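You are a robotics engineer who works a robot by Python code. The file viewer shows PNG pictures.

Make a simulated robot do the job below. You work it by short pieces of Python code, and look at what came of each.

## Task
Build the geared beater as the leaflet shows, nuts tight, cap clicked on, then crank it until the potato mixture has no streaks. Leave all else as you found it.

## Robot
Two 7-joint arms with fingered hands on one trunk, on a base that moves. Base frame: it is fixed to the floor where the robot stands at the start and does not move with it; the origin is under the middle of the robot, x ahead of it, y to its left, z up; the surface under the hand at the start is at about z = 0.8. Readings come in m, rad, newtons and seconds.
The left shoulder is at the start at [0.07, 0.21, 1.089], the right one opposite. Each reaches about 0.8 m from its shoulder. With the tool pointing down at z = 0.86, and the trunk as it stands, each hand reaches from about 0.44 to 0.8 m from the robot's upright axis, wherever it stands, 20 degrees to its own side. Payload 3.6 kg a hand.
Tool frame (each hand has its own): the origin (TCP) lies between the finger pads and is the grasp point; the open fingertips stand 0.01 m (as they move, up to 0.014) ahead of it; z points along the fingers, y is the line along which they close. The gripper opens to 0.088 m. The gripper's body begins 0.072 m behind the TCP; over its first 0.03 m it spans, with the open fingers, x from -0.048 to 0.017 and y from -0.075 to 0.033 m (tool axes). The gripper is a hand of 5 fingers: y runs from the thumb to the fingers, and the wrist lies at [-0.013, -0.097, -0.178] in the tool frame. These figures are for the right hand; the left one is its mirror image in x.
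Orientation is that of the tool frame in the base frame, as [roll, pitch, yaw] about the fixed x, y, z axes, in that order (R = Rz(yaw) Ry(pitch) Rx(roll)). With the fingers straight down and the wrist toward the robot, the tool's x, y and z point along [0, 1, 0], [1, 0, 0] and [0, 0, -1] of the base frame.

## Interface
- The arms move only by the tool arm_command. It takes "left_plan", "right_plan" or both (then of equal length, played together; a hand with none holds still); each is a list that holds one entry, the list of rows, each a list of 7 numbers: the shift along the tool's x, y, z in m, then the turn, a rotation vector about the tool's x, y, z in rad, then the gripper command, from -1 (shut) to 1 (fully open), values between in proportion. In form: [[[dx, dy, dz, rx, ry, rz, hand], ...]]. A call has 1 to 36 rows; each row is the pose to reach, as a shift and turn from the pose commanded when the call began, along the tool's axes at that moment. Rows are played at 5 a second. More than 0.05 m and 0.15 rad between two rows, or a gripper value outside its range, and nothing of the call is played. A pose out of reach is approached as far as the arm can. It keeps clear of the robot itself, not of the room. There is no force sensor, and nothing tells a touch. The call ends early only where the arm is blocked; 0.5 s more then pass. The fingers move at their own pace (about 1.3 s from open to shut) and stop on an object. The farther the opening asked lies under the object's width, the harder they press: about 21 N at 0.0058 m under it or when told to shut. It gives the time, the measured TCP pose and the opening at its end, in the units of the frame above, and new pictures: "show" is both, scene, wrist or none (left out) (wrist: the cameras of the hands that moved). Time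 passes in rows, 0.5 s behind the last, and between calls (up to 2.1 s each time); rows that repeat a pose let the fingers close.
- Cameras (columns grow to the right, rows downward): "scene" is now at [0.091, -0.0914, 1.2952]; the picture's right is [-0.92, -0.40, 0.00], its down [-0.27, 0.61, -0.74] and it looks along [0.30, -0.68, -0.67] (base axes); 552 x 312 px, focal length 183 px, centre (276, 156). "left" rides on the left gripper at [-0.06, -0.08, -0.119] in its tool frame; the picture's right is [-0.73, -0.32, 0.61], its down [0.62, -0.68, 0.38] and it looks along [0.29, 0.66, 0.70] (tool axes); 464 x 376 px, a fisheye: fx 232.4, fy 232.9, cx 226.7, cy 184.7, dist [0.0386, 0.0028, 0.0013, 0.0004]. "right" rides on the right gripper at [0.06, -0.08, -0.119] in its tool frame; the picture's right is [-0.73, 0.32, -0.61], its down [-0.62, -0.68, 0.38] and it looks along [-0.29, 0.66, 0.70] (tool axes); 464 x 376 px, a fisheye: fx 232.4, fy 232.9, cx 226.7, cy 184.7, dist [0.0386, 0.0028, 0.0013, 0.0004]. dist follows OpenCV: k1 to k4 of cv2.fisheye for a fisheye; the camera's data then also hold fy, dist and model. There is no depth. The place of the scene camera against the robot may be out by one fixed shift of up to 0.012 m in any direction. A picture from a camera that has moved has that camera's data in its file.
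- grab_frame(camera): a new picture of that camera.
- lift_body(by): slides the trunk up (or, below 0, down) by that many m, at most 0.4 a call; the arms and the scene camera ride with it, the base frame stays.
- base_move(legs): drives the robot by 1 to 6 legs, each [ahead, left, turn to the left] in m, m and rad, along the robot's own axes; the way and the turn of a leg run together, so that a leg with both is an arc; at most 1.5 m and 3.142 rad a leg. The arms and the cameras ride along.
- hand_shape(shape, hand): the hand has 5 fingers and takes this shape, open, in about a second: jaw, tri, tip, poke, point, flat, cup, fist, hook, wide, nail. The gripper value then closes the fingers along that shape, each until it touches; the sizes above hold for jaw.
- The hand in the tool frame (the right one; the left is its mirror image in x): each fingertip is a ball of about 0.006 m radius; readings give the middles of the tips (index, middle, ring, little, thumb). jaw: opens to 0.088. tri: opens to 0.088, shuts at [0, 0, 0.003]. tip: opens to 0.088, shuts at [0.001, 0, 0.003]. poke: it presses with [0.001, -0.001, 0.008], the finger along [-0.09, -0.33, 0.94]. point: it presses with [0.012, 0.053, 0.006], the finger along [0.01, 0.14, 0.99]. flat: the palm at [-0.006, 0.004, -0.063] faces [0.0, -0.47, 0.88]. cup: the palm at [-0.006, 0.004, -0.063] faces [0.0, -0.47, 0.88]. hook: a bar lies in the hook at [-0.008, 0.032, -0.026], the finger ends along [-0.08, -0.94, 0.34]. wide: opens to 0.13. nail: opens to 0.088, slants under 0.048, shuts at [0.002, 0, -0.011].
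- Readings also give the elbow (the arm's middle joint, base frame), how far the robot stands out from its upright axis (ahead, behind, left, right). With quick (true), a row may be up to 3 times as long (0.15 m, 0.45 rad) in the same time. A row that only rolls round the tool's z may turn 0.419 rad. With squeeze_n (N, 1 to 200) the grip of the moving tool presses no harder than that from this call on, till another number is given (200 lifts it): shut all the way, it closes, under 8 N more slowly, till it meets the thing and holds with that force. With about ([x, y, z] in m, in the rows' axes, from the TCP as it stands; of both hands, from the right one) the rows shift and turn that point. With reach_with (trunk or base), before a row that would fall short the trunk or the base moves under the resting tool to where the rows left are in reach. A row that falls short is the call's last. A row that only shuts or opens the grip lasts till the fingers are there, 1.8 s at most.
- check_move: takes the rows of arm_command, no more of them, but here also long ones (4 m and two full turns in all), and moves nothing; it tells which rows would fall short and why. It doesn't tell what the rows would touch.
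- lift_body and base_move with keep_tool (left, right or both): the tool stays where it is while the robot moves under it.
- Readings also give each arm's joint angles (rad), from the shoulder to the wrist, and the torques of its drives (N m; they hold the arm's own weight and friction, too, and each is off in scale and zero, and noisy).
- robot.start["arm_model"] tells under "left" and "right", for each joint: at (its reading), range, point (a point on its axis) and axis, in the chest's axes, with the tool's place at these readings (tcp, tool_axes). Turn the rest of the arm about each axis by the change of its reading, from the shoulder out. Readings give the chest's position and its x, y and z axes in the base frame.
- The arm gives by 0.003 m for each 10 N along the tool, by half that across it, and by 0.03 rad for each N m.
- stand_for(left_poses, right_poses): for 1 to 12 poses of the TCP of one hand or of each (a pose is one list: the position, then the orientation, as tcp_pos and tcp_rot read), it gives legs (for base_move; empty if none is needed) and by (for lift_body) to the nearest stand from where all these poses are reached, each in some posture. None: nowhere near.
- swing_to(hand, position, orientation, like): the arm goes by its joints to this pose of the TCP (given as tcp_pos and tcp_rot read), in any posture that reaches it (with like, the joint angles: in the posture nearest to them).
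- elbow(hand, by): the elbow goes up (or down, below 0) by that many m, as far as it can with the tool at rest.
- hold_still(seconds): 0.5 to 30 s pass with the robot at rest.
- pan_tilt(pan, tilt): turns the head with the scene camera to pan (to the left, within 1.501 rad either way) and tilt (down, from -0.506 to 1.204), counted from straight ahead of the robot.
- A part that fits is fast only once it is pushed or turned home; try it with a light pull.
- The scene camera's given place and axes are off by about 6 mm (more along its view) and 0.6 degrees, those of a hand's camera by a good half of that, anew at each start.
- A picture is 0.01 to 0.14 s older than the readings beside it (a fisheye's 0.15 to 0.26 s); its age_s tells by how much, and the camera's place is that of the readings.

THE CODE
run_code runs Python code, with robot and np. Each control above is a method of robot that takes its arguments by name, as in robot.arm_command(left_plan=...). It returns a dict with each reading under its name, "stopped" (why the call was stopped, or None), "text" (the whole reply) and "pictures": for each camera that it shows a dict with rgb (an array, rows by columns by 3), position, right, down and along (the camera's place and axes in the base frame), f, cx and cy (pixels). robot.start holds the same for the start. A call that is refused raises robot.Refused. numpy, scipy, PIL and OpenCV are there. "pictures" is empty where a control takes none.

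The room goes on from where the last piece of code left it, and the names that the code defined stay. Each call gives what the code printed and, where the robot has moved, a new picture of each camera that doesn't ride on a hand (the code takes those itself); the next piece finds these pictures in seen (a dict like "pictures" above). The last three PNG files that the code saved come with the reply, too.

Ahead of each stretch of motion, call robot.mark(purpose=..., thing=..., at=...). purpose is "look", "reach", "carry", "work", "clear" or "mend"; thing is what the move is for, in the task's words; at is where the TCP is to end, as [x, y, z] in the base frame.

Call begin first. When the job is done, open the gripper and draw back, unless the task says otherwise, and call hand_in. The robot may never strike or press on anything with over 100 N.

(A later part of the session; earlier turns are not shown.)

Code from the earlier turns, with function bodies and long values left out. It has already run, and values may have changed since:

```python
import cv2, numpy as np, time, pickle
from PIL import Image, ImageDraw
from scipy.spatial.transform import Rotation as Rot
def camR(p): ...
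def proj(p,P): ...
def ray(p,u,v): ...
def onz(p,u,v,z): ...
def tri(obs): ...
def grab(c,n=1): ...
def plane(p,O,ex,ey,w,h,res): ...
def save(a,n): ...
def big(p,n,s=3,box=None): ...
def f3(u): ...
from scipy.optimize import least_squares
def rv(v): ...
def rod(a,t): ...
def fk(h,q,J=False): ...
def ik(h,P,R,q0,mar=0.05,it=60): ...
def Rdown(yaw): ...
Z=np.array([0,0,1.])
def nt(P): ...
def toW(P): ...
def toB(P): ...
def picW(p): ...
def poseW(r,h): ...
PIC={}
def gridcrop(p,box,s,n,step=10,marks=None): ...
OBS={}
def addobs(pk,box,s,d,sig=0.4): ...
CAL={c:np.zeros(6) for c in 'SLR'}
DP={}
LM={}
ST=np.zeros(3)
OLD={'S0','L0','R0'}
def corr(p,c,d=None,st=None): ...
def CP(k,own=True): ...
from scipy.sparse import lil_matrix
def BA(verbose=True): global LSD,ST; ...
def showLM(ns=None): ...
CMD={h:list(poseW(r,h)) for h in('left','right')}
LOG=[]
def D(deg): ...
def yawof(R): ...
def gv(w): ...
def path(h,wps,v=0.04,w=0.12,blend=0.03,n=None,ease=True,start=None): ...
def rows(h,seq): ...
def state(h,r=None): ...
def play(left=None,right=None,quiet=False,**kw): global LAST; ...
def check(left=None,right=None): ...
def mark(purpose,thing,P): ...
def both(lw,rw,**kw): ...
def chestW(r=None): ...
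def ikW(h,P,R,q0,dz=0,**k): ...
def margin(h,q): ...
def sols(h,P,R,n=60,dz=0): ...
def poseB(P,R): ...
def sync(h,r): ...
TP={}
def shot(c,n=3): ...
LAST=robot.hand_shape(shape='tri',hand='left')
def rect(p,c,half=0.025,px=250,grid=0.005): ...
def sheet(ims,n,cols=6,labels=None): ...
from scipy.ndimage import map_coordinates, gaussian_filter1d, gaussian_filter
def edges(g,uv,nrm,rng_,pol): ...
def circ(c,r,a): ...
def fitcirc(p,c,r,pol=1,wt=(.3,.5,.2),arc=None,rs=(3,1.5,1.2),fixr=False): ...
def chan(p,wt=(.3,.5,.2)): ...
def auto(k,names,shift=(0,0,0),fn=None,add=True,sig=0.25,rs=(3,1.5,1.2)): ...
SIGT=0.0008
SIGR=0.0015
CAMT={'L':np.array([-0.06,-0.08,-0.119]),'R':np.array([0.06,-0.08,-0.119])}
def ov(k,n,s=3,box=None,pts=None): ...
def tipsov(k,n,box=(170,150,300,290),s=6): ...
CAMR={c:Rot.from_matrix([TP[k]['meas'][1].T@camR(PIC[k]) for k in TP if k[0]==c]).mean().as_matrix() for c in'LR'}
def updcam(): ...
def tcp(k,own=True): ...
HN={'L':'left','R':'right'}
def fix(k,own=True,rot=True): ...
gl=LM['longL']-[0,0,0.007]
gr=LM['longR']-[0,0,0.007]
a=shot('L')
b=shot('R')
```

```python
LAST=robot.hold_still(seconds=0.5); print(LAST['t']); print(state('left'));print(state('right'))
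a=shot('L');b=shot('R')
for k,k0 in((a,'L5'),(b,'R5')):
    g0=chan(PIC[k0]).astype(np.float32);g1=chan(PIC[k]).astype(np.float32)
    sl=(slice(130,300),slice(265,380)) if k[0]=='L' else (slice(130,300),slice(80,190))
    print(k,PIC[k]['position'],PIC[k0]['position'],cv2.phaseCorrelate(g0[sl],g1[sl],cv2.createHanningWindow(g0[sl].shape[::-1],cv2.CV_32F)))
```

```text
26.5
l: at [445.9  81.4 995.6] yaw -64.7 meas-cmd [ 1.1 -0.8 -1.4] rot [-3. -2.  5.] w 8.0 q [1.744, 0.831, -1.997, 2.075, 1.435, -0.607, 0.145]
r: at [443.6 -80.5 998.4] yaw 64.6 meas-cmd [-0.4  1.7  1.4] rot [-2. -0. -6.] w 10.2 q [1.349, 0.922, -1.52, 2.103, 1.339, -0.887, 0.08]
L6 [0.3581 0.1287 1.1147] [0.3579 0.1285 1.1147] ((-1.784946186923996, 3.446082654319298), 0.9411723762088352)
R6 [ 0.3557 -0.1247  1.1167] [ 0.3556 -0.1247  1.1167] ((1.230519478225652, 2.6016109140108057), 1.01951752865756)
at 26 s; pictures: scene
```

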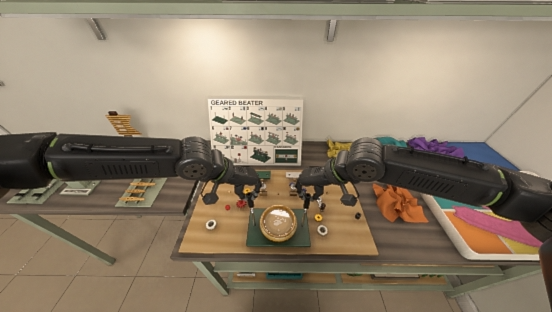

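```python
import inspect
LOOSE={'L2':.004,'L3':.004,'R3':.004}
for k in('L5','R5'): TP.pop(k)
def BA(verbose=True,only=None):
    global ST,LSD
    from collections import Counter
    from scipy.optimize._numdiff import approx_derivative,group_columns
    cnt=Counter(n for _,n in OBS); names=sorted(n for n in cnt if cnt[n]>1); pics=sorted({k for k,n in OBS if n in names},key=lambda k:(k[0],int(k[1:])))
    for n in names:
        if n not in LM: LM[n]=tri([(CP(k),*OBS[(k,m)][:2]) for k,m in OBS if m==n])[0]
    x0=np.r_[CAL['S'],CAL['L'],CAL['R'],ST,np.concatenate([DP.get(k,np.zeros(6)) for k in pics]),np.concatenate([LM[n] for n in names])]
    o=21+6*len(pics); idx={k:[(names.index(n),OBS[(kk,n)]) for kk,n in OBS if kk==k and n in names] for k in pics}
    ii={k:np.array([a for a,b in idx[k]]) for k in pics}; ob={k:np.array([b for a,b in idx[k]]) for k in pics}
    pri=np.r_[[.005]*3,[.01]*3,([.003]*3+[.006]*3)*2,[.002,.002,.003],np.concatenate([[.001]*3+[.003]*3 if k[0]=='S' else [LOOSE[k]]*3+[LOOSE[k]*2]*3 if k in LOOSE else [SIGT]*3+[SIGR]*3 for k in pics])]
    def f(x,split=False):
        X=x[o:].reshape(-1,3); out=[]
        for j,k in enumerate(pics):
            ci='SLR'.index(k[0])*6
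            p=corr(PIC[k],x[ci:ci+6],x[21+6*j:27+6*j],x[18:21] if k in OLD else None)
            e=proj(p,X[ii[k]])-ob[k][:,:2]
            out.append(e if split else (e/ob[k][:,2:3]).ravel())
        return out if split else np.r_[np.concatenate(out),x[:o]/pri]
    m=len(f(x0)); Sp=lil_matrix((m,len(x0))); r0=0
    for j,k in enumerate(pics):
        ci='SLR'.index(k[0])*6
        for a in ii[k]:
            Sp[r0:r0+2,ci:ci+6]=1; Sp[r0:r0+2,21+6*j:27+6*j]=1; Sp[r0:r0+2,o+3*a:o+3*a+3]=1
            if k in OLD: Sp[r0:r0+2,18:21]=1
            r0+=2
    for a in range(o): Sp[r0+a,a]=1
    gr=group_columns(Sp); x=x0.copy()
    for it in range(8):
        e=f(x); J=approx_derivative(f,x,method='2-point',abs_step=1e-7,sparsity=(Sp,gr)).toarray()
        w=np.ones(m); w[:r0]=1/np.sqrt(1+(e[:r0]/2)**2)
        Jw=J*w[:,None]; Hh=Jw.T@Jw; dx=-np.linalg.solve(Hh,Jw.T@(e*w)); x+=dx
        if abs(dx).max()<1e-5: break
    sd=np.sqrt(np.diag(np.linalg.inv(Hh)))
    for j,c in enumerate('SLR'): CAL[c]=x[6*j:6*j+6].copy()
    ST=x[18:21].copy()
    for j,k in enumerate(pics): DP[k]=x[21+6*j:27+6*j].copy()
    LSD={}
    for j,n in enumerate(names): LM[n]=x[o+3*j:o+3*j+3].copy(); LSD[n]=sd[o+3*j:o+3*j+3]
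    if verbose:
        for j,c in enumerate('SLR'):
            if c!='S': print(c,np.round(CAL[c]*1000,1),'+-',np.round(sd[6*j:6*j+6]*1000,1))
        for k,e in zip(pics,f(x,True)):
            if only is not None and k not in only: continue
            bad=[(names[a],np.round(z,1).tolist()) for a,z in zip(ii[k],e) if np.linalg.norm(z)>0.8]
            print(k,len(e),'rms %.2f'%np.sqrt((e**2).mean()),np.round(DP[k]*1000,1),bad)
R_=[]
R_.append(auto('R6',['bushR','nutR','pin2','tpC','tpSL','tpSR','tpR','bushL','nutL','brL']))
R_.append(auto('L6',['bushR','nutL','brL','brBR','brBL','tpR','crank']))
R_.append(auto('R4',['shortR','nutR','pin1','pin2','tpL','tpC','tpSL','tpSR','brR']))
R_.append(auto('L4',['shortL','nutL','brR','brBR','brBL','bushL']))
sheet(sum([a for a,b in R_],[]),'a.png',8,sum([b for a,b in R_],[]))
BA()
sheet([gridcrop(PIC['L6'],(225,70,305,130),9,None,5),gridcrop(PIC['R6'],(160,70,240,130),9,None,5),gridcrop(PIC['L6'],(245,215,325,275),9,None,5),gridcrop(PIC['R6'],(130,215,210,275),9,None,5)],'b.png',2)
```

```text
L [ 0.6 -0.   1.1 -5.2  6.3 -0.3] +- [1.6 1.3 1.6 2.1 2.6 2. ]
R [ 1.2  1.9 -4.2 -2.5  6.3 -1.9] +- [1.5 1.2 1.5 2.  1.9 2. ]
L0 4 rms 0.23 [ 0.1  0.   0.1 -0.1 -0.3  0.1] []
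L1 28 rms 0.39 [-0.1  0.2  0.2  0.6  0.2 -0.2] [('postL', [-1.3, -0.1]), ('gear', [-2.3, 0.3])]
L2 18 rms 0.20 [ 1.7 -0.8 -0.   3.2  0.1 -1.6] []
L3 9 rms 0.05 [ 1.1  0.4  0.7 -0.5 -0.4 -0.7] []
L4 5 rms 0.05 [ 0.4 -0.6 -0.2 -0.   0.  -0.4] []
L6 7 rms 0.05 [-0.5  0.6 -0.3  0.1  0.7  0.6] []
R0 25 rms 0.21 [-0.2  0.   0.1  0.2 -0.3  0.4] [('pin2', [1.1, -0.2])]
R1 23 rms 0.23 [ 0.1 -0.2  0.4  0.  -0.1  0.7] []
R2 20 rms 0.36 [ 0.2  0.2 -0.6 -0.6 -0.  -0.1] [('matNL', [1.5, 1.1])]
R3 12 rms 0.07 [ 1.8 -0.6 -0.  -0.3  1.8 -0.3] []
R4 9 rms 0.07 [-0.1  0.8 -0.1  0.8  0.2 -0.7] []
R6 10 rms 0.07 [-0.1 -0.9  0.4 -0.6 -0.8 -0.4] []
S0 23 rms 0.55 [ 0.2 -0.1 -0.1 -1.2  0.2  0. ] [('matFR', [-3.2, -1.0]), ('baseFL', [0.0, -0.9])]
S1 29 rms 0.19 [-0.2  0.  -0.1  0.6  1.3  0.1] []
at 26 s; pictures: a.png, b.png
```

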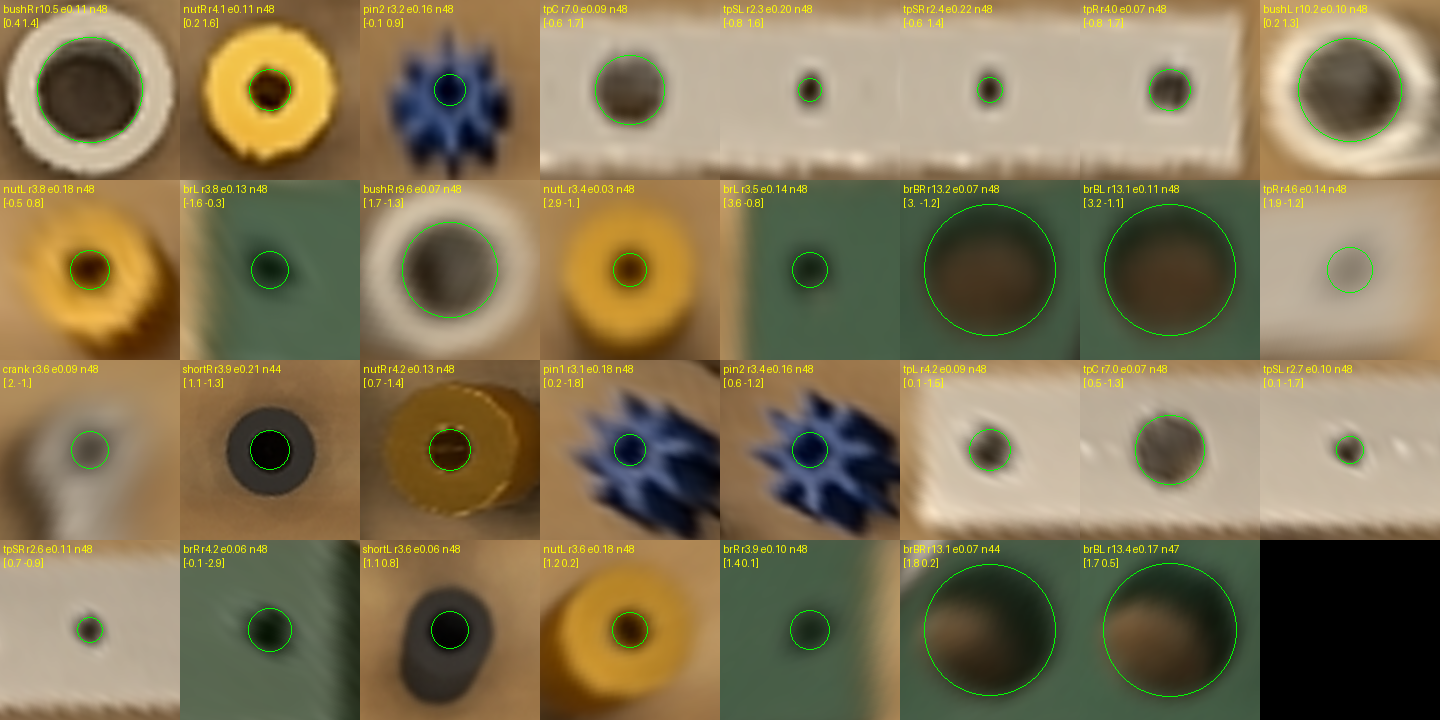

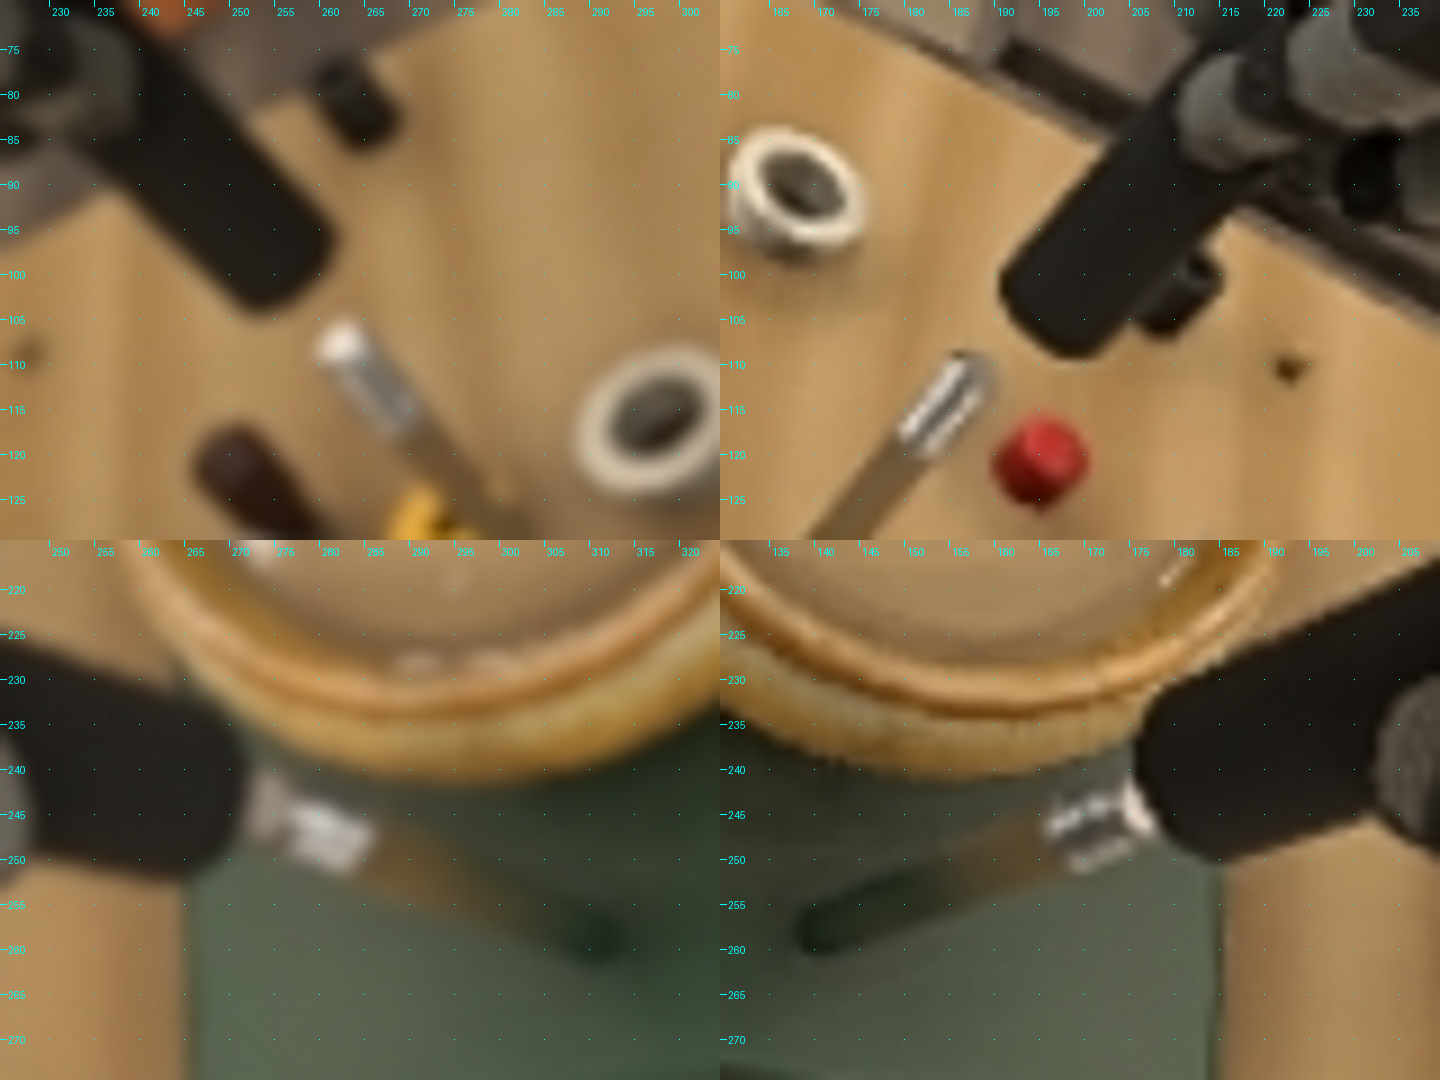

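```python
def cedges(img,uv,nrm,rng_,pol):
    ts=np.arange(-rng_-1,rng_+1.01,0.2); pts=uv[:,None,:]+ts[None,:,None]*nrm[:,None,:]; tn=np.stack([-nrm[:,1],nrm[:,0]],1)[:,None,:]
    G=[]
    for ch in range(3):
        pr=sum(map_coordinates(img[ch],[(pts+a*tn)[...,1],(pts+a*tn)[...,0]],order=3,mode='nearest',prefilter=False) for a in(-.4,.4))/2
        G.append(gaussian_filter1d(pr,2.0,axis=1,order=1,mode='nearest')/0.2)
    G=np.array(G); mag=np.sqrt((G**2).mean(0)); sg=np.sign(G.sum(0)); pol=np.reshape(pol,(-1,1))
    gr=np.where((pol==0)|(sg==pol),mag,0)
    sc=gr[:,5:-5]; j=sc.argmax(1)+5; i=np.arange(len(uv)); a,b,c=gr[i,j-1],gr[i,j],gr[i,j+1]; den=a-2*b+c
    off=np.where(den<-1e-9,0.5*(a-c)/np.where(den<-1e-9,den,-1),0)
    return ts[j]+np.clip(off,-1,1)*0.2,b,(j>5)&(j<len(ts)-6)&(b>2.5)
from scipy.ndimage import spline_filter
def prep(p): return [spline_filter(255*(p['rgb'][...,c]/255.)**1.6,3,mode='nearest') for c in range(3)]
def frame(p,c,a):
    a=a/np.linalg.norm(a); v=p['position']-c; v=v-a*(v@a); dist=np.linalg.norm(v); f=v/dist; return a,f,np.cross(a,f),dist
def c_side(p,c,a,r,s0,s1,sides=(1,-1),pol=0,step=0.0012):
    a,f,e,dist=frame(p,c,a); s=np.arange(s0,s1,step); al=np.arccos(min(r/dist,.99)); out=[]
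    for sg in sides:
        n=np.cos(al)*f+sg*np.sin(al)*e; P=c+s[:,None]*a+r*n
        out.append((P,P+a*1e-4,P-n*1e-3,np.full(len(s),pol)))
    return out
def c_arc(p,c,a,r,s,a0,a1,pol=0,step=8):
    """angle 0 = toward the camera"""
    a,f,e,dist=frame(p,c,a); t=np.radians(np.arange(a0,a1+.1,step)); n=lambda t:np.cos(t)[:,None]*f+np.sin(t)[:,None]*e; C=c+s*a
    return [(C+r*n(t),C+r*n(t+.01),C+0.8*r*n(t),np.full(len(t),pol))]
def fit(model,x0,ks,pri,rs=(4,2.5,1.5,1.2),draw=None,s=9,pad=12):
    """model(x,p,k)->contours ; x in mm / mrad"""
    x=np.array(x0,float); x0=x.copy(); ps={k:CP(k) for k in ks}; im={k:prep(ps[k]) for k in ks}
    cat=lambda cs:[np.concatenate([c[i] for c in cs]) for i in range(4)]
    for rg in rs:
        dat={}
        for k in ks:
            P,Pt,Pi,pol=cat(model(x,ps[k],k)); uv=proj(ps[k],P); t=proj(ps[k],Pt)-uv; nr=np.stack([t[:,1],-t[:,0]],1); nr/=np.linalg.norm(nr,axis=1)[:,None]
            nr*=np.sign(((uv-proj(ps[k],Pi))*nr).sum(1))[:,None]
            d,st,ok=cedges(im[k],uv,nr,rg,pol); dat[k]=(uv+d[:,None]*nr,nr,ok)
        def f(x): return np.concatenate([(((proj(ps[k],cat(model(x,ps[k],k))[0])-dat[k][0])*dat[k][1]).sum(1))[dat[k][2]] for k in ks])
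        for it in range(4):
            e=f(x); J=np.stack([(f(x+np.eye(len(x))[i]*.01)-e)/.01 for i in range(len(x))],1)
            w=1/(1+(e/max(0.35,rg/4))**2)/0.5**2; Hh=J.T@(J*w[:,None])+np.diag(1/np.array(pri,float)**2)
            x=x-np.linalg.solve(Hh,J.T@(w*e)+(x-x0)/np.array(pri,float)**2)
    e=f(x); sd=np.sqrt(np.diag(np.linalg.inv(Hh)))
    print('  x',np.round(x,2),'sd',np.round(sd,2),'med %.2f n %d/%d'%(np.median(abs(e)),(abs(e)<.6).sum(),len(e)))
    if draw is not None:
        for k in ks:
            uv=proj(ps[k],cat(model(x,ps[k],k))[0]); lo=np.floor(uv.min(0)-pad).astype(int); hi=np.ceil(uv.max(0)+pad).astype(int)
            sc=max(2,min(s,int(480/max(hi-lo))))
            I=Image.fromarray(ps[k]['rgb']).crop((*lo,*hi)); I=I.resize((I.width*sc,I.height*sc),Image.BICUBIC); d=ImageDraw.Draw(I); d.text((2,2),k,fill=(255,255,0))
            for (u,v),(u2,v2),o in zip((uv-lo+.5)*sc,(dat[k][0]-lo+.5)*sc,dat[k][2]):
                if o: d.point([u2,v2],fill=(255,0,0))
                d.ellipse([u-.7,v-.7,u+.7,v+.7],fill=(0,255,0))
            draw.append(I)
    return x
def axis(x): return np.array([x[0]*1e-3,x[1]*1e-3,1.])
dr=[]
def postm(own):
    def m(x,p,k):
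        c=x[:3]*1e-3; r=x[3]*1e-3
        if k[0]==own: return c_side(p,c,Z,r,-0.10,-0.004)
        return c_side(p,c,Z,r,-0.04,-0.002)+c_arc(p,c,Z,r-.0005,0,110,250)
    return m
pL=fit(postm('L'),[*LM['postL']*1e3,3.8],['L6','R6'],[3,3,3,.5],draw=dr,rs=(2,1.5,1.2))
pR=fit(postm('R'),[*LM['postR']*1e3,3.8],['L6','R6'],[3,3,3,.5],draw=dr,rs=(2,1.5,1.2))
def spm(own,L=0.0565):
    def m(x,p,k):
        c=x[:3]*1e-3; a=axis(x[3:5]); r=x[5]*1e-3
        if k[0]==own:
            sg=1 if own=='L' else -1
            return c_side(p,c,a,r,0.001,0.030,(sg,),1)+c_side(p,c,a,r,0.001,0.018,(-sg,),1)+c_arc(p,c,a,r,0,-75,75,1)+c_arc(p,c,a,x[6]*1e-3,x[7]*1e-3,0,352,1)
        return c_side(p,c,a,r,0.001,0.026,pol=1)+c_arc(p,c,a,r,0,-75,75,1)
    return m
sL=fit(spm('L'),[446,82,946,0,0,8.7,4.1,56.5],['L6','R6'],[5,5,5,100,100,.5,.5,1],draw=dr)
sR=fit(spm('R'),[444,-81,948,0,0,8.7,4.1,56.5],['L6','R6'],[5,5,5,100,100,.5,.5,1],draw=dr)
sheet(dr,'a.png',4)
print(tcp('L6')[0],tcp('R6')[0])
```

```text
x [444.52  82.16 932.54   3.98] sd [0.09 0.08 0.24 0.06] med 0.21 n 150/185
  x [444.42 -81.8  932.43   3.9 ] sd [0.09 0.07 0.23 0.05] med 0.13 n 200/214
  x [447.23  83.44 947.03   0.4    5.7    8.58   6.12  56.99] sd [0.15 0.11 0.2  9.62 5.14 0.07 0.11 0.63] med 0.20 n 118/133
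  x [443.33 -81.42 949.8   44.57  18.06   8.82   4.44  56.4 ] sd [0.12 0.09 0.18 8.3  4.72 0.05 0.07 0.48] med 0.08 n 162/165
[0.447  0.082  0.9951] [ 0.445  -0.0795  0.9971]
at 26 s; pictures: a.png
```

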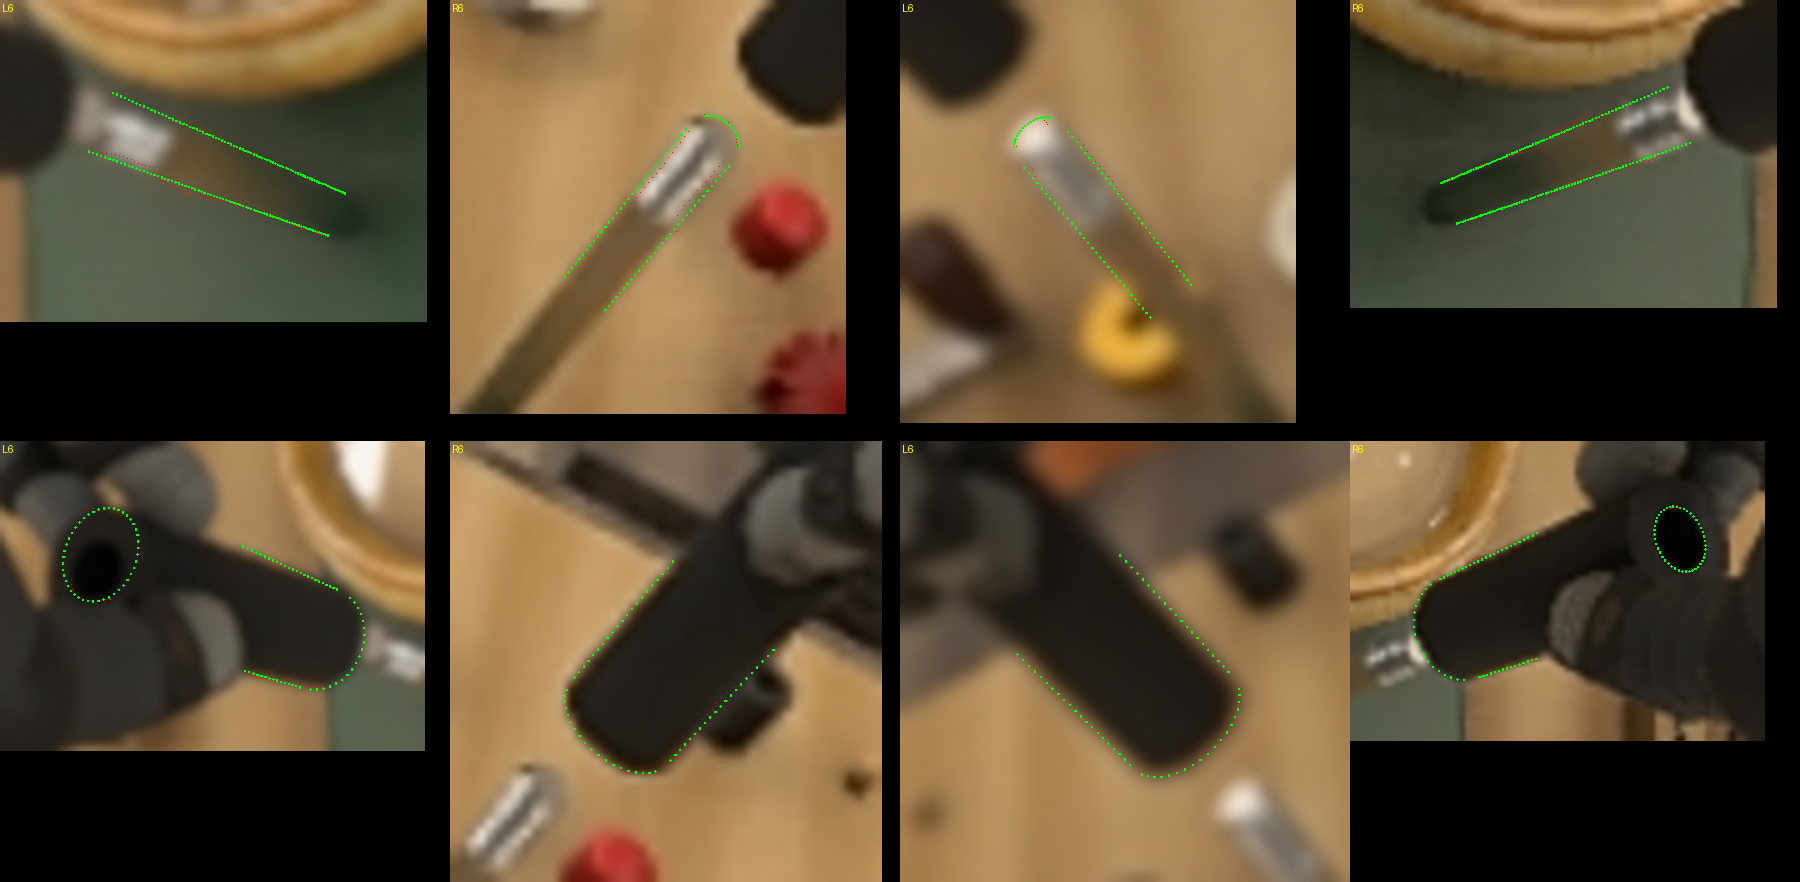

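```python
dr=[]
sL=fit(spm('L'),[447,83,947,0,50,8.7,4.3,56.5],['L6','R6'],[5,5,5,100,100,.5,.1,.5],draw=dr,rs=(2,1.5,1.2,1.2))
sheet(dr,'a.png',4)
LM['postL']=pL[:3]*1e-3; LM['postR']=pR[:3]*1e-3
for k in [k for k in OBS if k[1] in('postL','postR')]: del OBS[k]
for k in('L6','R6'):
    for n in('postL','postR'): OBS[(k,n)]=(*proj(CP(k),LM[n]),0.25)
```

```text
x [447.16  82.95 947.15  17.17  50.86   8.76   4.27  56.41] sd [0.13 0.08 0.18 7.1  3.49 0.06 0.06 0.4 ] med 0.10 n 142/155
at 26 s; pictures: a.png
```

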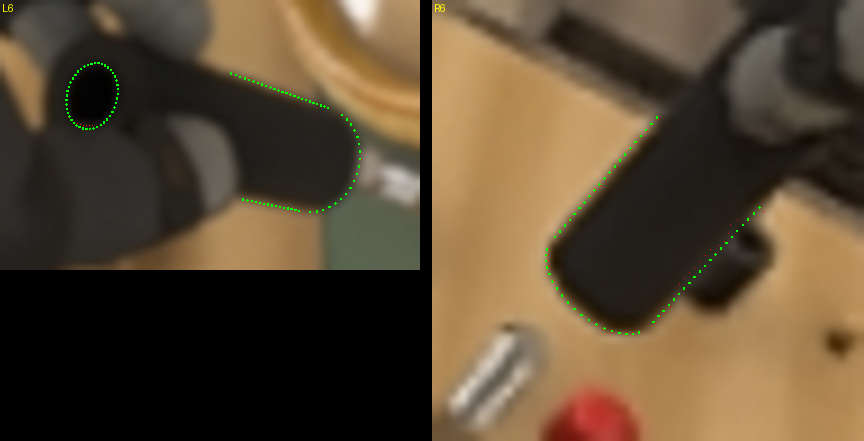

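```python
def align(h,c,a,target,yaw=0):
    """hand pose that puts held point c (axis a) at target with the axis upright"""
    a=a/np.linalg.norm(a); v=np.cross(a,Z); Rr=rv(Z*np.radians(yaw))@rv(v/max(np.linalg.norm(v),1e-9)*np.arcsin(np.linalg.norm(v)))
    P,R=CMD[h]; return np.array(target)+Rr@(P-c),Rr@R
def hold(seq,n=2):
    if isinstance(seq,dict): return {h:hold(s,n) for h,s in seq.items()}
    return seq+[seq[-1]]*n
fix('L6');fix('R6')
tl=align('left',sL[:3]*1e-3,axis(sL[3:5]),LM['postL']+[0,0,0.003]); tr=align('right',sR[:3]*1e-3,axis(sR[3:5]),LM['postR']+[0,0,0.003])
mark('carry','long spacers',tr[0])
play(**hold(both([tl],[tr],n=3),1))
a=shot('L');b=shot('R');print(a,b)
def reg(k,names,fn=None,**kw):
    """register one picture against the known landmarks (pose only)"""
    ims,lab=auto(k,names,**kw); ob=[(n,OBS[(k,n)]) for n in names if (k,n) in OBS]
    if ob:
        X=np.array([LM[n] for n,_ in ob]); U=np.array([o[:2] for _,o in ob]); sg=LOOSE.get(k,SIGT); pri=np.array([sg]*3+[sg*2]*3)
        f=lambda d:np.r_[((proj(corr(PIC[k],CAL[k[0]],d*1e-3),X)-U)/0.2).ravel(),d*1e-3/pri]
        s=least_squares(f,np.zeros(6),loss='soft_l1',f_scale=2); DP[k]=s.x*1e-3
        e=s.fun[:-6].reshape(-1,2)*.2
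        print('reg',k,len(ob),np.round(s.x,1),'rms %.2f'%np.sqrt((e**2).mean()),[(n,np.round(z,1).tolist()) for (n,_),z in zip(ob,e) if np.linalg.norm(z)>.5])
    if fn: sheet(ims,fn,8,lab)
reg(b,['bushR','nutR','pin2','tpC','tpSL','tpSR','tpR','bushL','nutL','brL']); reg(a,['bushR','nutL','brL','brBR','brBL','tpR','crank'])
dr=[]
sL=fit(spm('L'),[*LM['postL']*1e3+[0,0,3],0,0,8.76,4.3,56.4],[a,b],[5,5,5,100,100,.2,.1,.3],draw=dr,rs=(2,1.5,1.2,1.2))
sR=fit(spm('R'),[*LM['postR']*1e3+[0,0,3],0,0,8.8,4.4,56.4],[a,b],[5,5,5,100,100,.2,.1,.3],draw=dr,rs=(2,1.5,1.2,1.2))
def postm2(own):
    def m(x,p,k): return c_side(p,x[:3]*1e-3,Z,x[3]*1e-3,-0.10 if k[0]==own else -0.04,-0.012)
    return m
pL=fit(postm2('L'),[*LM['postL']*1e3,3.95],[a,b],[3,3,.01,.2],draw=dr,rs=(1.5,1.2))
pR=fit(postm2('R'),[*LM['postR']*1e3,3.95],[a,b],[3,3,.01,.2],draw=dr,rs=(1.5,1.2))
sheet(dr,'a.png',4)
```

```text
fix L6 [ 2.2 -0.2 -1.9] [-0.8 -1.8  4.7]
fix R6 [1.  2.7 0.1] [-4.5 -0.4 -3.4]
Traceback (most recent call last):
  File "code26", line 12, in <module>
    play(**hold(both([tl],[tr],n=3),1))
                ~~~~^^^^^^^^^^^^^^^
  File "code10", line 60, in both
    return dict(left=path('left',lw,n=n,**kw),right=path('right',rw,n=n,**kw))
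                     ~~~~^^^^^^^^^^^^^^^^^^^^
TypeError: path() got multiple values for keyword argument 'n'
at 26 s; pictures: none, as the robot has not moved
```

```python
def both(lw,rw,n=None,**kw):
    n=n or max(len(path('left',lw,**kw)),len(path('right',rw,**kw)))
    return dict(left=path('left',lw,n=n,**kw),right=path('right',rw,n=n,**kw))
def reg(k,names,fn=None,**kw):
    """register one picture against the known landmarks (pose only)"""
    ims,lab=auto(k,names,**kw); ob=[(n,OBS[(k,n)]) for n in names if (k,n) in OBS]
    if ob:
        X=np.array([LM[n] for n,_ in ob]); U=np.array([o[:2] for _,o in ob]); sg=LOOSE.get(k,SIGT); pri=np.array([sg]*3+[sg*2]*3)
        f=lambda d:np.r_[((proj(corr(PIC[k],CAL[k[0]],d*1e-3),X)-U)/0.2).ravel(),d*1e-3/pri]
        s=least_squares(f,np.zeros(6),loss='soft_l1',f_scale=2); DP[k]=s.x*1e-3
        e=s.fun[:-6].reshape(-1,2)*.2
        print('reg',k,len(ob),np.round(s.x,1),'rms %.2f'%np.sqrt((e**2).mean()),[(n,np.round(z,1).tolist()) for (n,_),z in zip(ob,e) if np.linalg.norm(z)>.5])
    if fn: sheet(ims,fn,8,lab)
def postm2(own):
    def m(x,p,k): return c_side(p,x[:3]*1e-3,Z,x[3]*1e-3,-0.10 if k[0]==own else -0.04,-0.012)
    return m
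play(**hold(both([tl],[tr],n=3),1))
a=shot('L');b=shot('R');print(a,b)
reg(b,['bushR','nutR','pin2','tpC','tpSL','tpSR','tpR','bushL','nutL','brL']); reg(a,['bushR','nutL','brL','brBR','brBL','tpR','crank'])
dr=[]
sL=fit(spm('L'),[*LM['postL']*1e3+[0,0,3],0,0,8.76,4.3,56.4],[a,b],[5,5,5,100,100,.2,.1,.3],draw=dr,rs=(2,1.5,1.2,1.2))
sR=fit(spm('R'),[*LM['postR']*1e3+[0,0,3],0,0,8.8,4.4,56.4],[a,b],[5,5,5,100,100,.2,.1,.3],draw=dr,rs=(2,1.5,1.2,1.2))
pL=fit(postm2('L'),[*LM['postL']*1e3,3.95],[a,b],[3,3,.01,.2],draw=dr,rs=(1.5,1.2))
pR=fit(postm2('R'),[*LM['postR']*1e3,3.95],[a,b],[3,3,.01,.2],draw=dr,rs=(1.5,1.2))
sheet(dr,'a.png',4)
```

```text
l: at [442.3  79.1 984.2] yaw -64.6 meas-cmd [-1.2  0.3  0.8] rot [-2.  4.  2.] w 8.0 q [1.74, 0.798, -2.009, 2.087, 1.339, -0.642, 0.234]
r: at [443.8 -84.8 984.4] yaw 64.6 meas-cmd [-0.2 -4.   1.6] rot [ 3.  2. -4.] w 10.2 q [1.339, 0.951, -1.56, 2.122, 1.272, -0.813, 0.087]
L7 R7
reg R7 10 [ 0.5 -0.6 -1.2 -2.4  1.3  0. ] rms 0.09 []
reg L7 7 [-0.7  0.3  0.2 -7.9  2.   2.5] rms 0.12 []
  x [444.15  81.37 936.63   7.53   7.07   8.77   4.27  56.44] sd [0.11 0.08 0.19 5.36 3.07 0.05 0.06 0.27] med 0.09 n 145/157
  x [444.12 -83.63 937.29  -6.19  40.24   8.58   4.4   56.41] sd [0.14 0.21 0.28 7.22 6.57 0.08 0.09 0.27] med 0.07 n 68/76
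  x [443.9   81.08 932.54   3.95] sd [0.1  0.07 0.01 0.05] med 0.18 n 142/153
  x [443.8  -82.24 932.43   3.83] sd [0.1  0.07 0.01 0.05] med 0.17 n 162/178
at 27 s; pictures: scene, a.png
```

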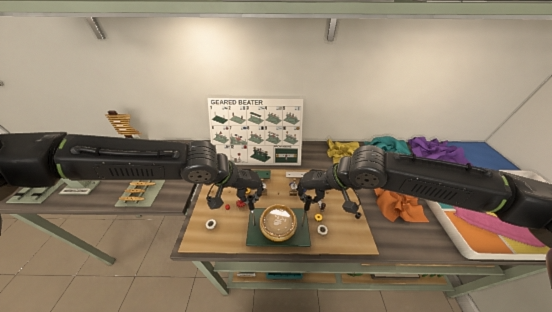

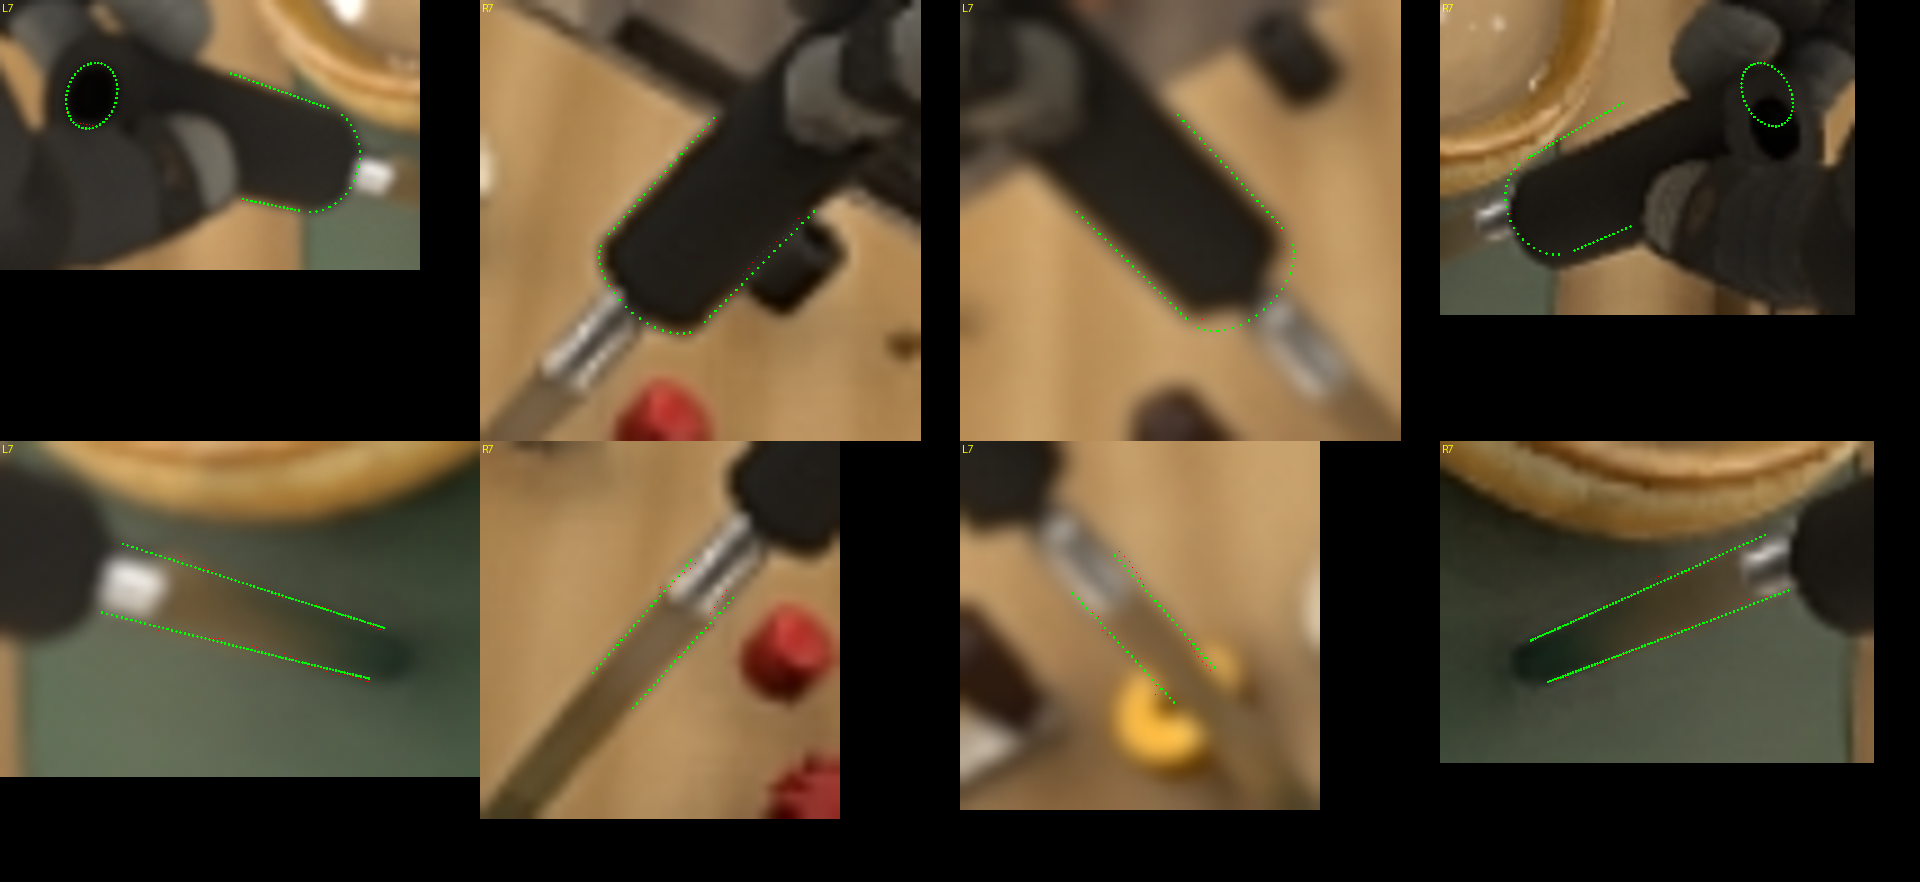

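```python
def carry_est(x,k0,k1):
    """held part's (pos mm, tilt mrad) from picture k0 to picture k1 of the same hand"""
    P0,R0_=tcp(k0);P1,R1_=tcp(k1); Rr=R1_@R0_.T; c=P1+Rr@(np.array(x[:3])*1e-3-P0); a=Rr@axis(x[3:5]); y=np.array(x,float); y[:3]=c*1e3; y[3:5]=a[:2]/a[2]*1e3; return y
x=carry_est([443.33,-81.42,949.8,44.57,18.06,8.8,4.4,56.4],'R6','R7'); print(x)
dr=[]
sR=fit(spm('R'),x,[a,b],[5,5,5,100,100,.2,.1,.3],draw=dr,rs=(2,1.5,1.2,1.2)); sheet(dr,'a.png')
for h,k in(('left','L7'),('right','R7')):
    P,R=tcp(k); print(h,P*1e3,(P-CMD[h][0])*1e3,Rot.from_matrix(R@CMD[h][1].T).as_rotvec()*1e3, (tcp(k,False)[0]-CMD[h][0])*1e3)
print(LAST['text'])
```

```text
[445.615  -85.3674 936.2879   3.5822   0.6189   8.8      4.4     56.4   ]
  x [445.16 -85.65 937.41  -1.87  -1.93   8.78   4.39  56.19] sd [0.11 0.09 0.22 5.54 3.5  0.05 0.05 0.27] med 0.13 n 154/157
left [443.2253  78.5247 984.9311] [-0.3355 -0.2727  1.5331] [-8.7586  5.3851  3.8672] [0.4818 0.1683 1.1822]
right [445.3716 -84.2832 983.6525] [ 1.3617 -3.5373  0.8533] [-0.5972  3.6139  0.4959] [ 0.9964 -2.7066  2.3273]
t: 27.4
left_tcp_pos: [0.318, -0.4322, 0.9842]
left_tcp_rot: [-3.105, -0.034, 0.097]
left_width: 0.008
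left_shape: tri
left_fingertips: [[-0.0069, 0.006, 0.0026], [0.0077, 0.009, 0.0032], [0.0208, -0.004, -0.0556], [0.0308, -0.0047, -0.0585], [-0.0004, -0.0129, 0.0021]]
left_joint angles: [1.74, 0.798, -2.009, 2.087, 1.339, -0.642, 0.234]
left_joint torques: [11.37, -0.25, 5.4, 0.5, -0.09, 0.4, 0.08]
left_elbow: [0.2934, -0.0643, 1.2627]
right_tcp_pos: [0.264, -0.5869, 0.9844]
right_tcp_rot: [3.108, 0.032, 2.352]
right_width: 0.0102
right_shape: tri
right_fingertips: [[0.0071, 0.0081, 0.0032], [-0.0064, 0.0099, 0.0033], [-0.0217, -0.0046, -0.0546], [-0.0307, -0.0048, -0.0589], [0.0001, -0.014, 0.0024]]
right_joint angles: [1.339, 0.951, -1.56, 2.122, 1.272, -0.813, 0.087]
right_joint torques: [9.2, 1.24, 6.12, 1.44, -0.05, 0.58, 0.12]
right_elbow: [-0.018, -0.8613, 1.1901]
left joints allow a turn about the tool's z of: [2.094, -2.967]
right joints allow a turn about the tool's z of: [2.967, -2.793]
trunk travel left (down, up): [-0.775, 0.165]
robot x, y, heading: [-0.1239, -0.3507, -0.335]
stands out: [0.5, 0.267, 0.483, 0.505]
chest position: [-0.1217, -0.3559, 1.2355]
chest axes: [[0.9443, -0.329, -0.0028], [0.329, 0.9443, 0.0002], [0.0026, -0.0011, 1.0]]
head pan, tilt: [-0.002, 0.749]
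at 27 s; pictures: a.png
```

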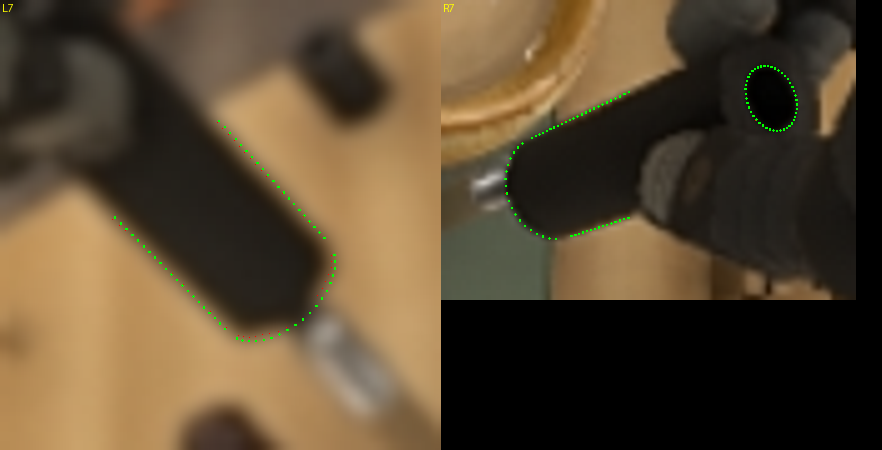

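```python
LAST=robot.hold_still(seconds=0.5); print(LAST['t']); print(state('left'));print(state('right'))
RN=['bushR','nutR','pin2','tpC','tpSL','tpSR','tpR','bushL','nutL','brL']; LN=['bushR','nutL','brL','brBR','brBL','tpR','crank']
def meas_sp(sL,sR,a0,b0):
    a=shot('L');b=shot('R');print(a,b); reg(b,RN); reg(a,LN); dr=[]
    sL=fit(spm('L'),carry_est(sL,a0,a),[a,b],[5,5,5,100,100,.2,.1,.3],draw=dr,rs=(2,1.5,1.2,1.2))
    sR=fit(spm('R'),carry_est(sR,b0,b),[a,b],[5,5,5,100,100,.2,.1,.3],draw=dr,rs=(2,1.5,1.2,1.2))
    pL=fit(postm2('L'),[*LM['postL']*1e3,3.95],[a,b],[3,3,.01,.2],draw=dr,rs=(1.5,1.2))
    pR=fit(postm2('R'),[*LM['postR']*1e3,3.95],[a,b],[3,3,.01,.2],draw=dr,rs=(1.5,1.2))
    sheet(dr,'a.png',4); print('off L',(sL-np.r_[pL[:3],[0]*5])[:3],'off R',(sR-np.r_[pR[:3],[0]*5])[:3])
    return sL,sR,pL,pR,a,b
sL,sR,pL,pR,a,b=meas_sp(sL,sR,a,b)
```

```text
27.9
l: at [442.3  79.1 984. ] yaw -64.7 meas-cmd [-1.3  0.3  0.6] rot [-2.  3. -0.] w 8.0 q [1.74, 0.796, -2.009, 2.087, 1.337, -0.642, 0.234]
r: at [444.  -84.9 984.3] yaw 64.6 meas-cmd [-0.1 -4.1  1.5] rot [ 3.  2. -4.] w 10.2 q [1.339, 0.951, -1.56, 2.122, 1.272, -0.813, 0.087]
L8 R8
reg R8 10 [-0.2 -0.1 -1.8 -1.3  0.2 -0.4] rms 0.13 []
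reg L8 7 [-0.3  0.4 -0.8  0.2  0.4  0.2] rms 0.05 []
  x [444.5   82.78 935.3    7.17  -2.15   8.78   4.27  56.53] sd [0.11 0.08 0.2  5.4  3.01 0.05 0.06 0.27] med 0.09 n 148/160
  x [445.29 -84.96 935.94   6.02   0.52   8.83   4.44  56.14] sd [0.11 0.09 0.17 5.36 3.49 0.05 0.06 0.26] med 0.10 n 158/160
  x [444.41  82.17 932.54   3.87] sd [0.1  0.06 0.01 0.05] med 0.12 n 162/181
  x [444.36 -81.73 932.43   3.82] sd [0.1  0.07 0.01 0.04] med 0.13 n 178/180
off L [0.0911 0.615  2.7658] off R [ 0.9232 -3.2244  3.5091]
at 28 s; pictures: scene, a.png
```

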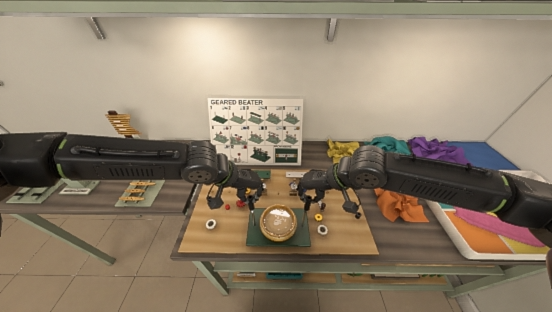

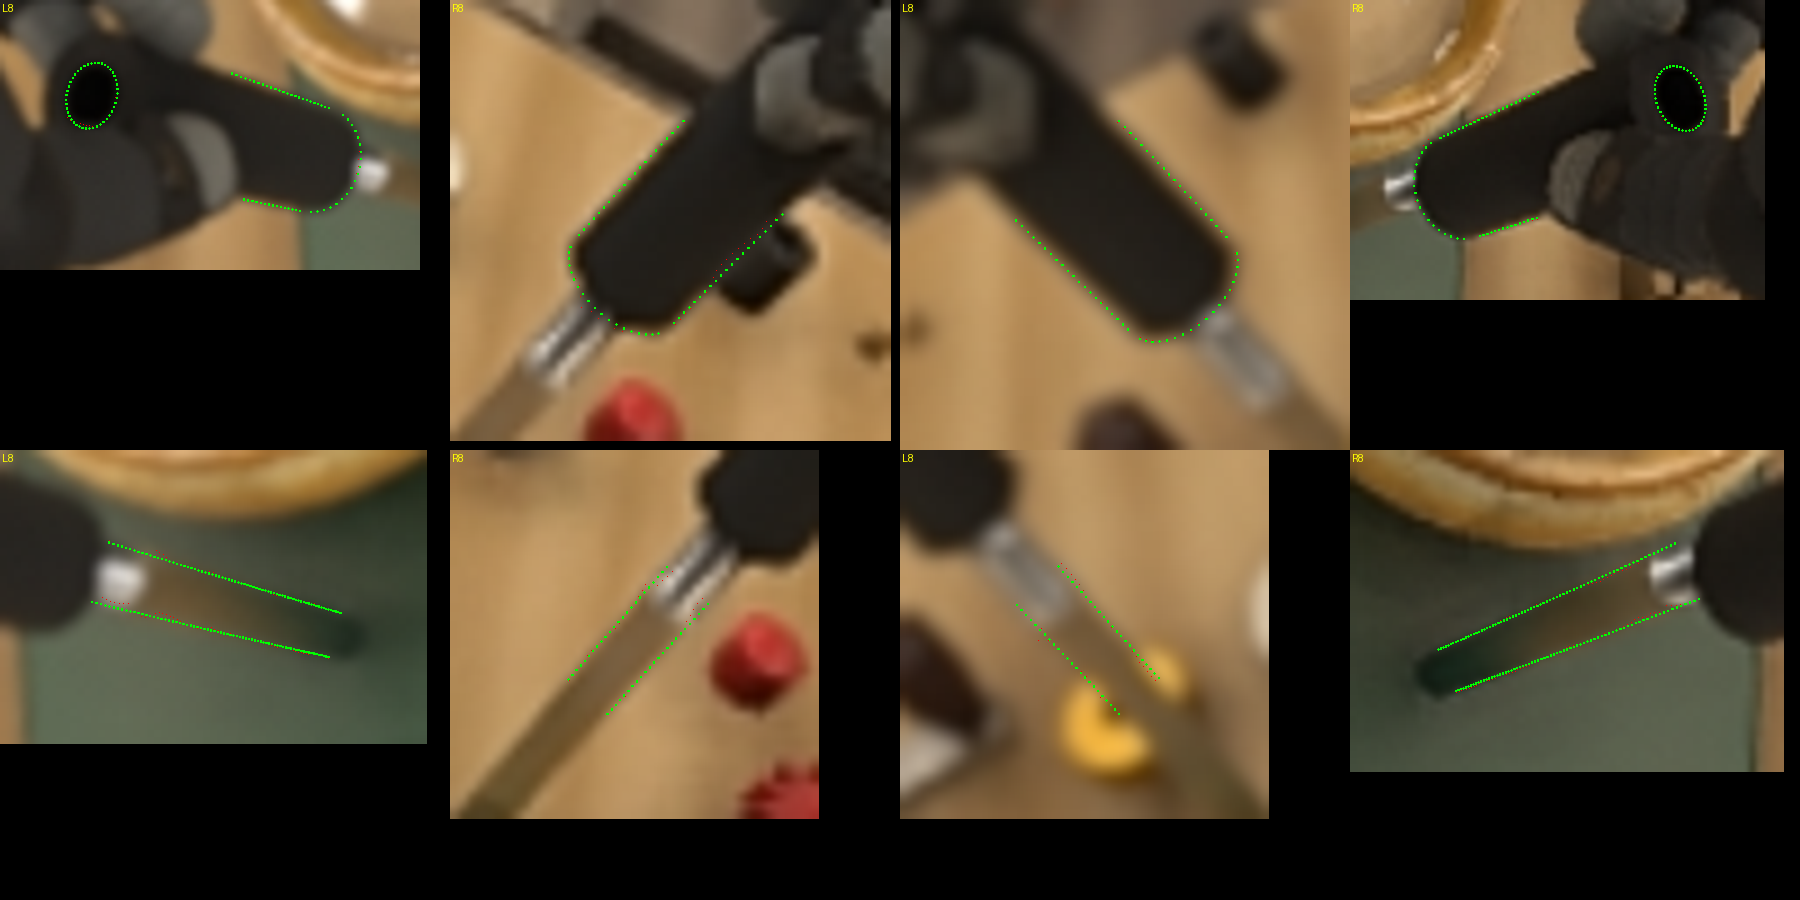

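```python
fix(a);fix(b)
tl=(CMD['left'][0]+np.r_[pL[:2]-sL[:2],-0.7]*1e-3,CMD['left'][1]); tr=(CMD['right'][0]+np.r_[pR[:2]-sR[:2],-1.5]*1e-3,CMD['right'][1])
play(**hold(both([tl],[tr],n=2),2))
sL,sR,pL,pR,a,b=meas_sp(sL,sR,a,b)
```

```text
fix L8 [0.1 0.6 0.2] [0.1 3.6 1.2]
fix R8 [ 1.1 -3.1  0.4] [ 0.2  2.4 -0.5]
l: at [442.2  78.3 983.1] yaw -64.7 meas-cmd [-1.4 -0.6  0.2] rot [-2. -1. -1.] w 8.0 q [1.737, 0.794, -2.009, 2.089, 1.33, -0.642, 0.243]
r: at [442.3 -81.7 982. ] yaw 64.6 meas-cmd [-1.8 -1.1  0.3] rot [ 3. -1. -4.] w 10.1 q [1.333, 0.944, -1.562, 2.124, 1.258, -0.813, 0.101]
L9 R9
reg R9 10 [-0.1  0.5 -1.3 -0.6  0.   1.3] rms 0.09 []
reg L9 7 [-0.6  1.2 -0.5  1.4  0.2  0.1] rms 0.07 []
  x [443.54  82.06 935.21   7.5  -13.49   8.76   4.29  56.74] sd [0.11 0.09 0.19 5.39 3.04 0.06 0.05 0.27] med 0.10 n 146/155
  x [444.51 -82.27 934.21   6.58   1.32   8.85   4.45  56.03] sd [0.11 0.09 0.18 5.4  3.5  0.05 0.06 0.26] med 0.10 n 160/161
  x [444.42  82.11 932.54   3.8 ] sd [0.1  0.06 0.01 0.05] med 0.14 n 169/180
  x [444.4  -81.7  932.43   3.86] sd [0.1  0.07 0.01 0.05] med 0.17 n 161/175
off L [-0.8741 -0.0481  2.6771] off R [ 0.1099 -0.5693  1.7852]
at 29 s; pictures: scene, a.png
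```

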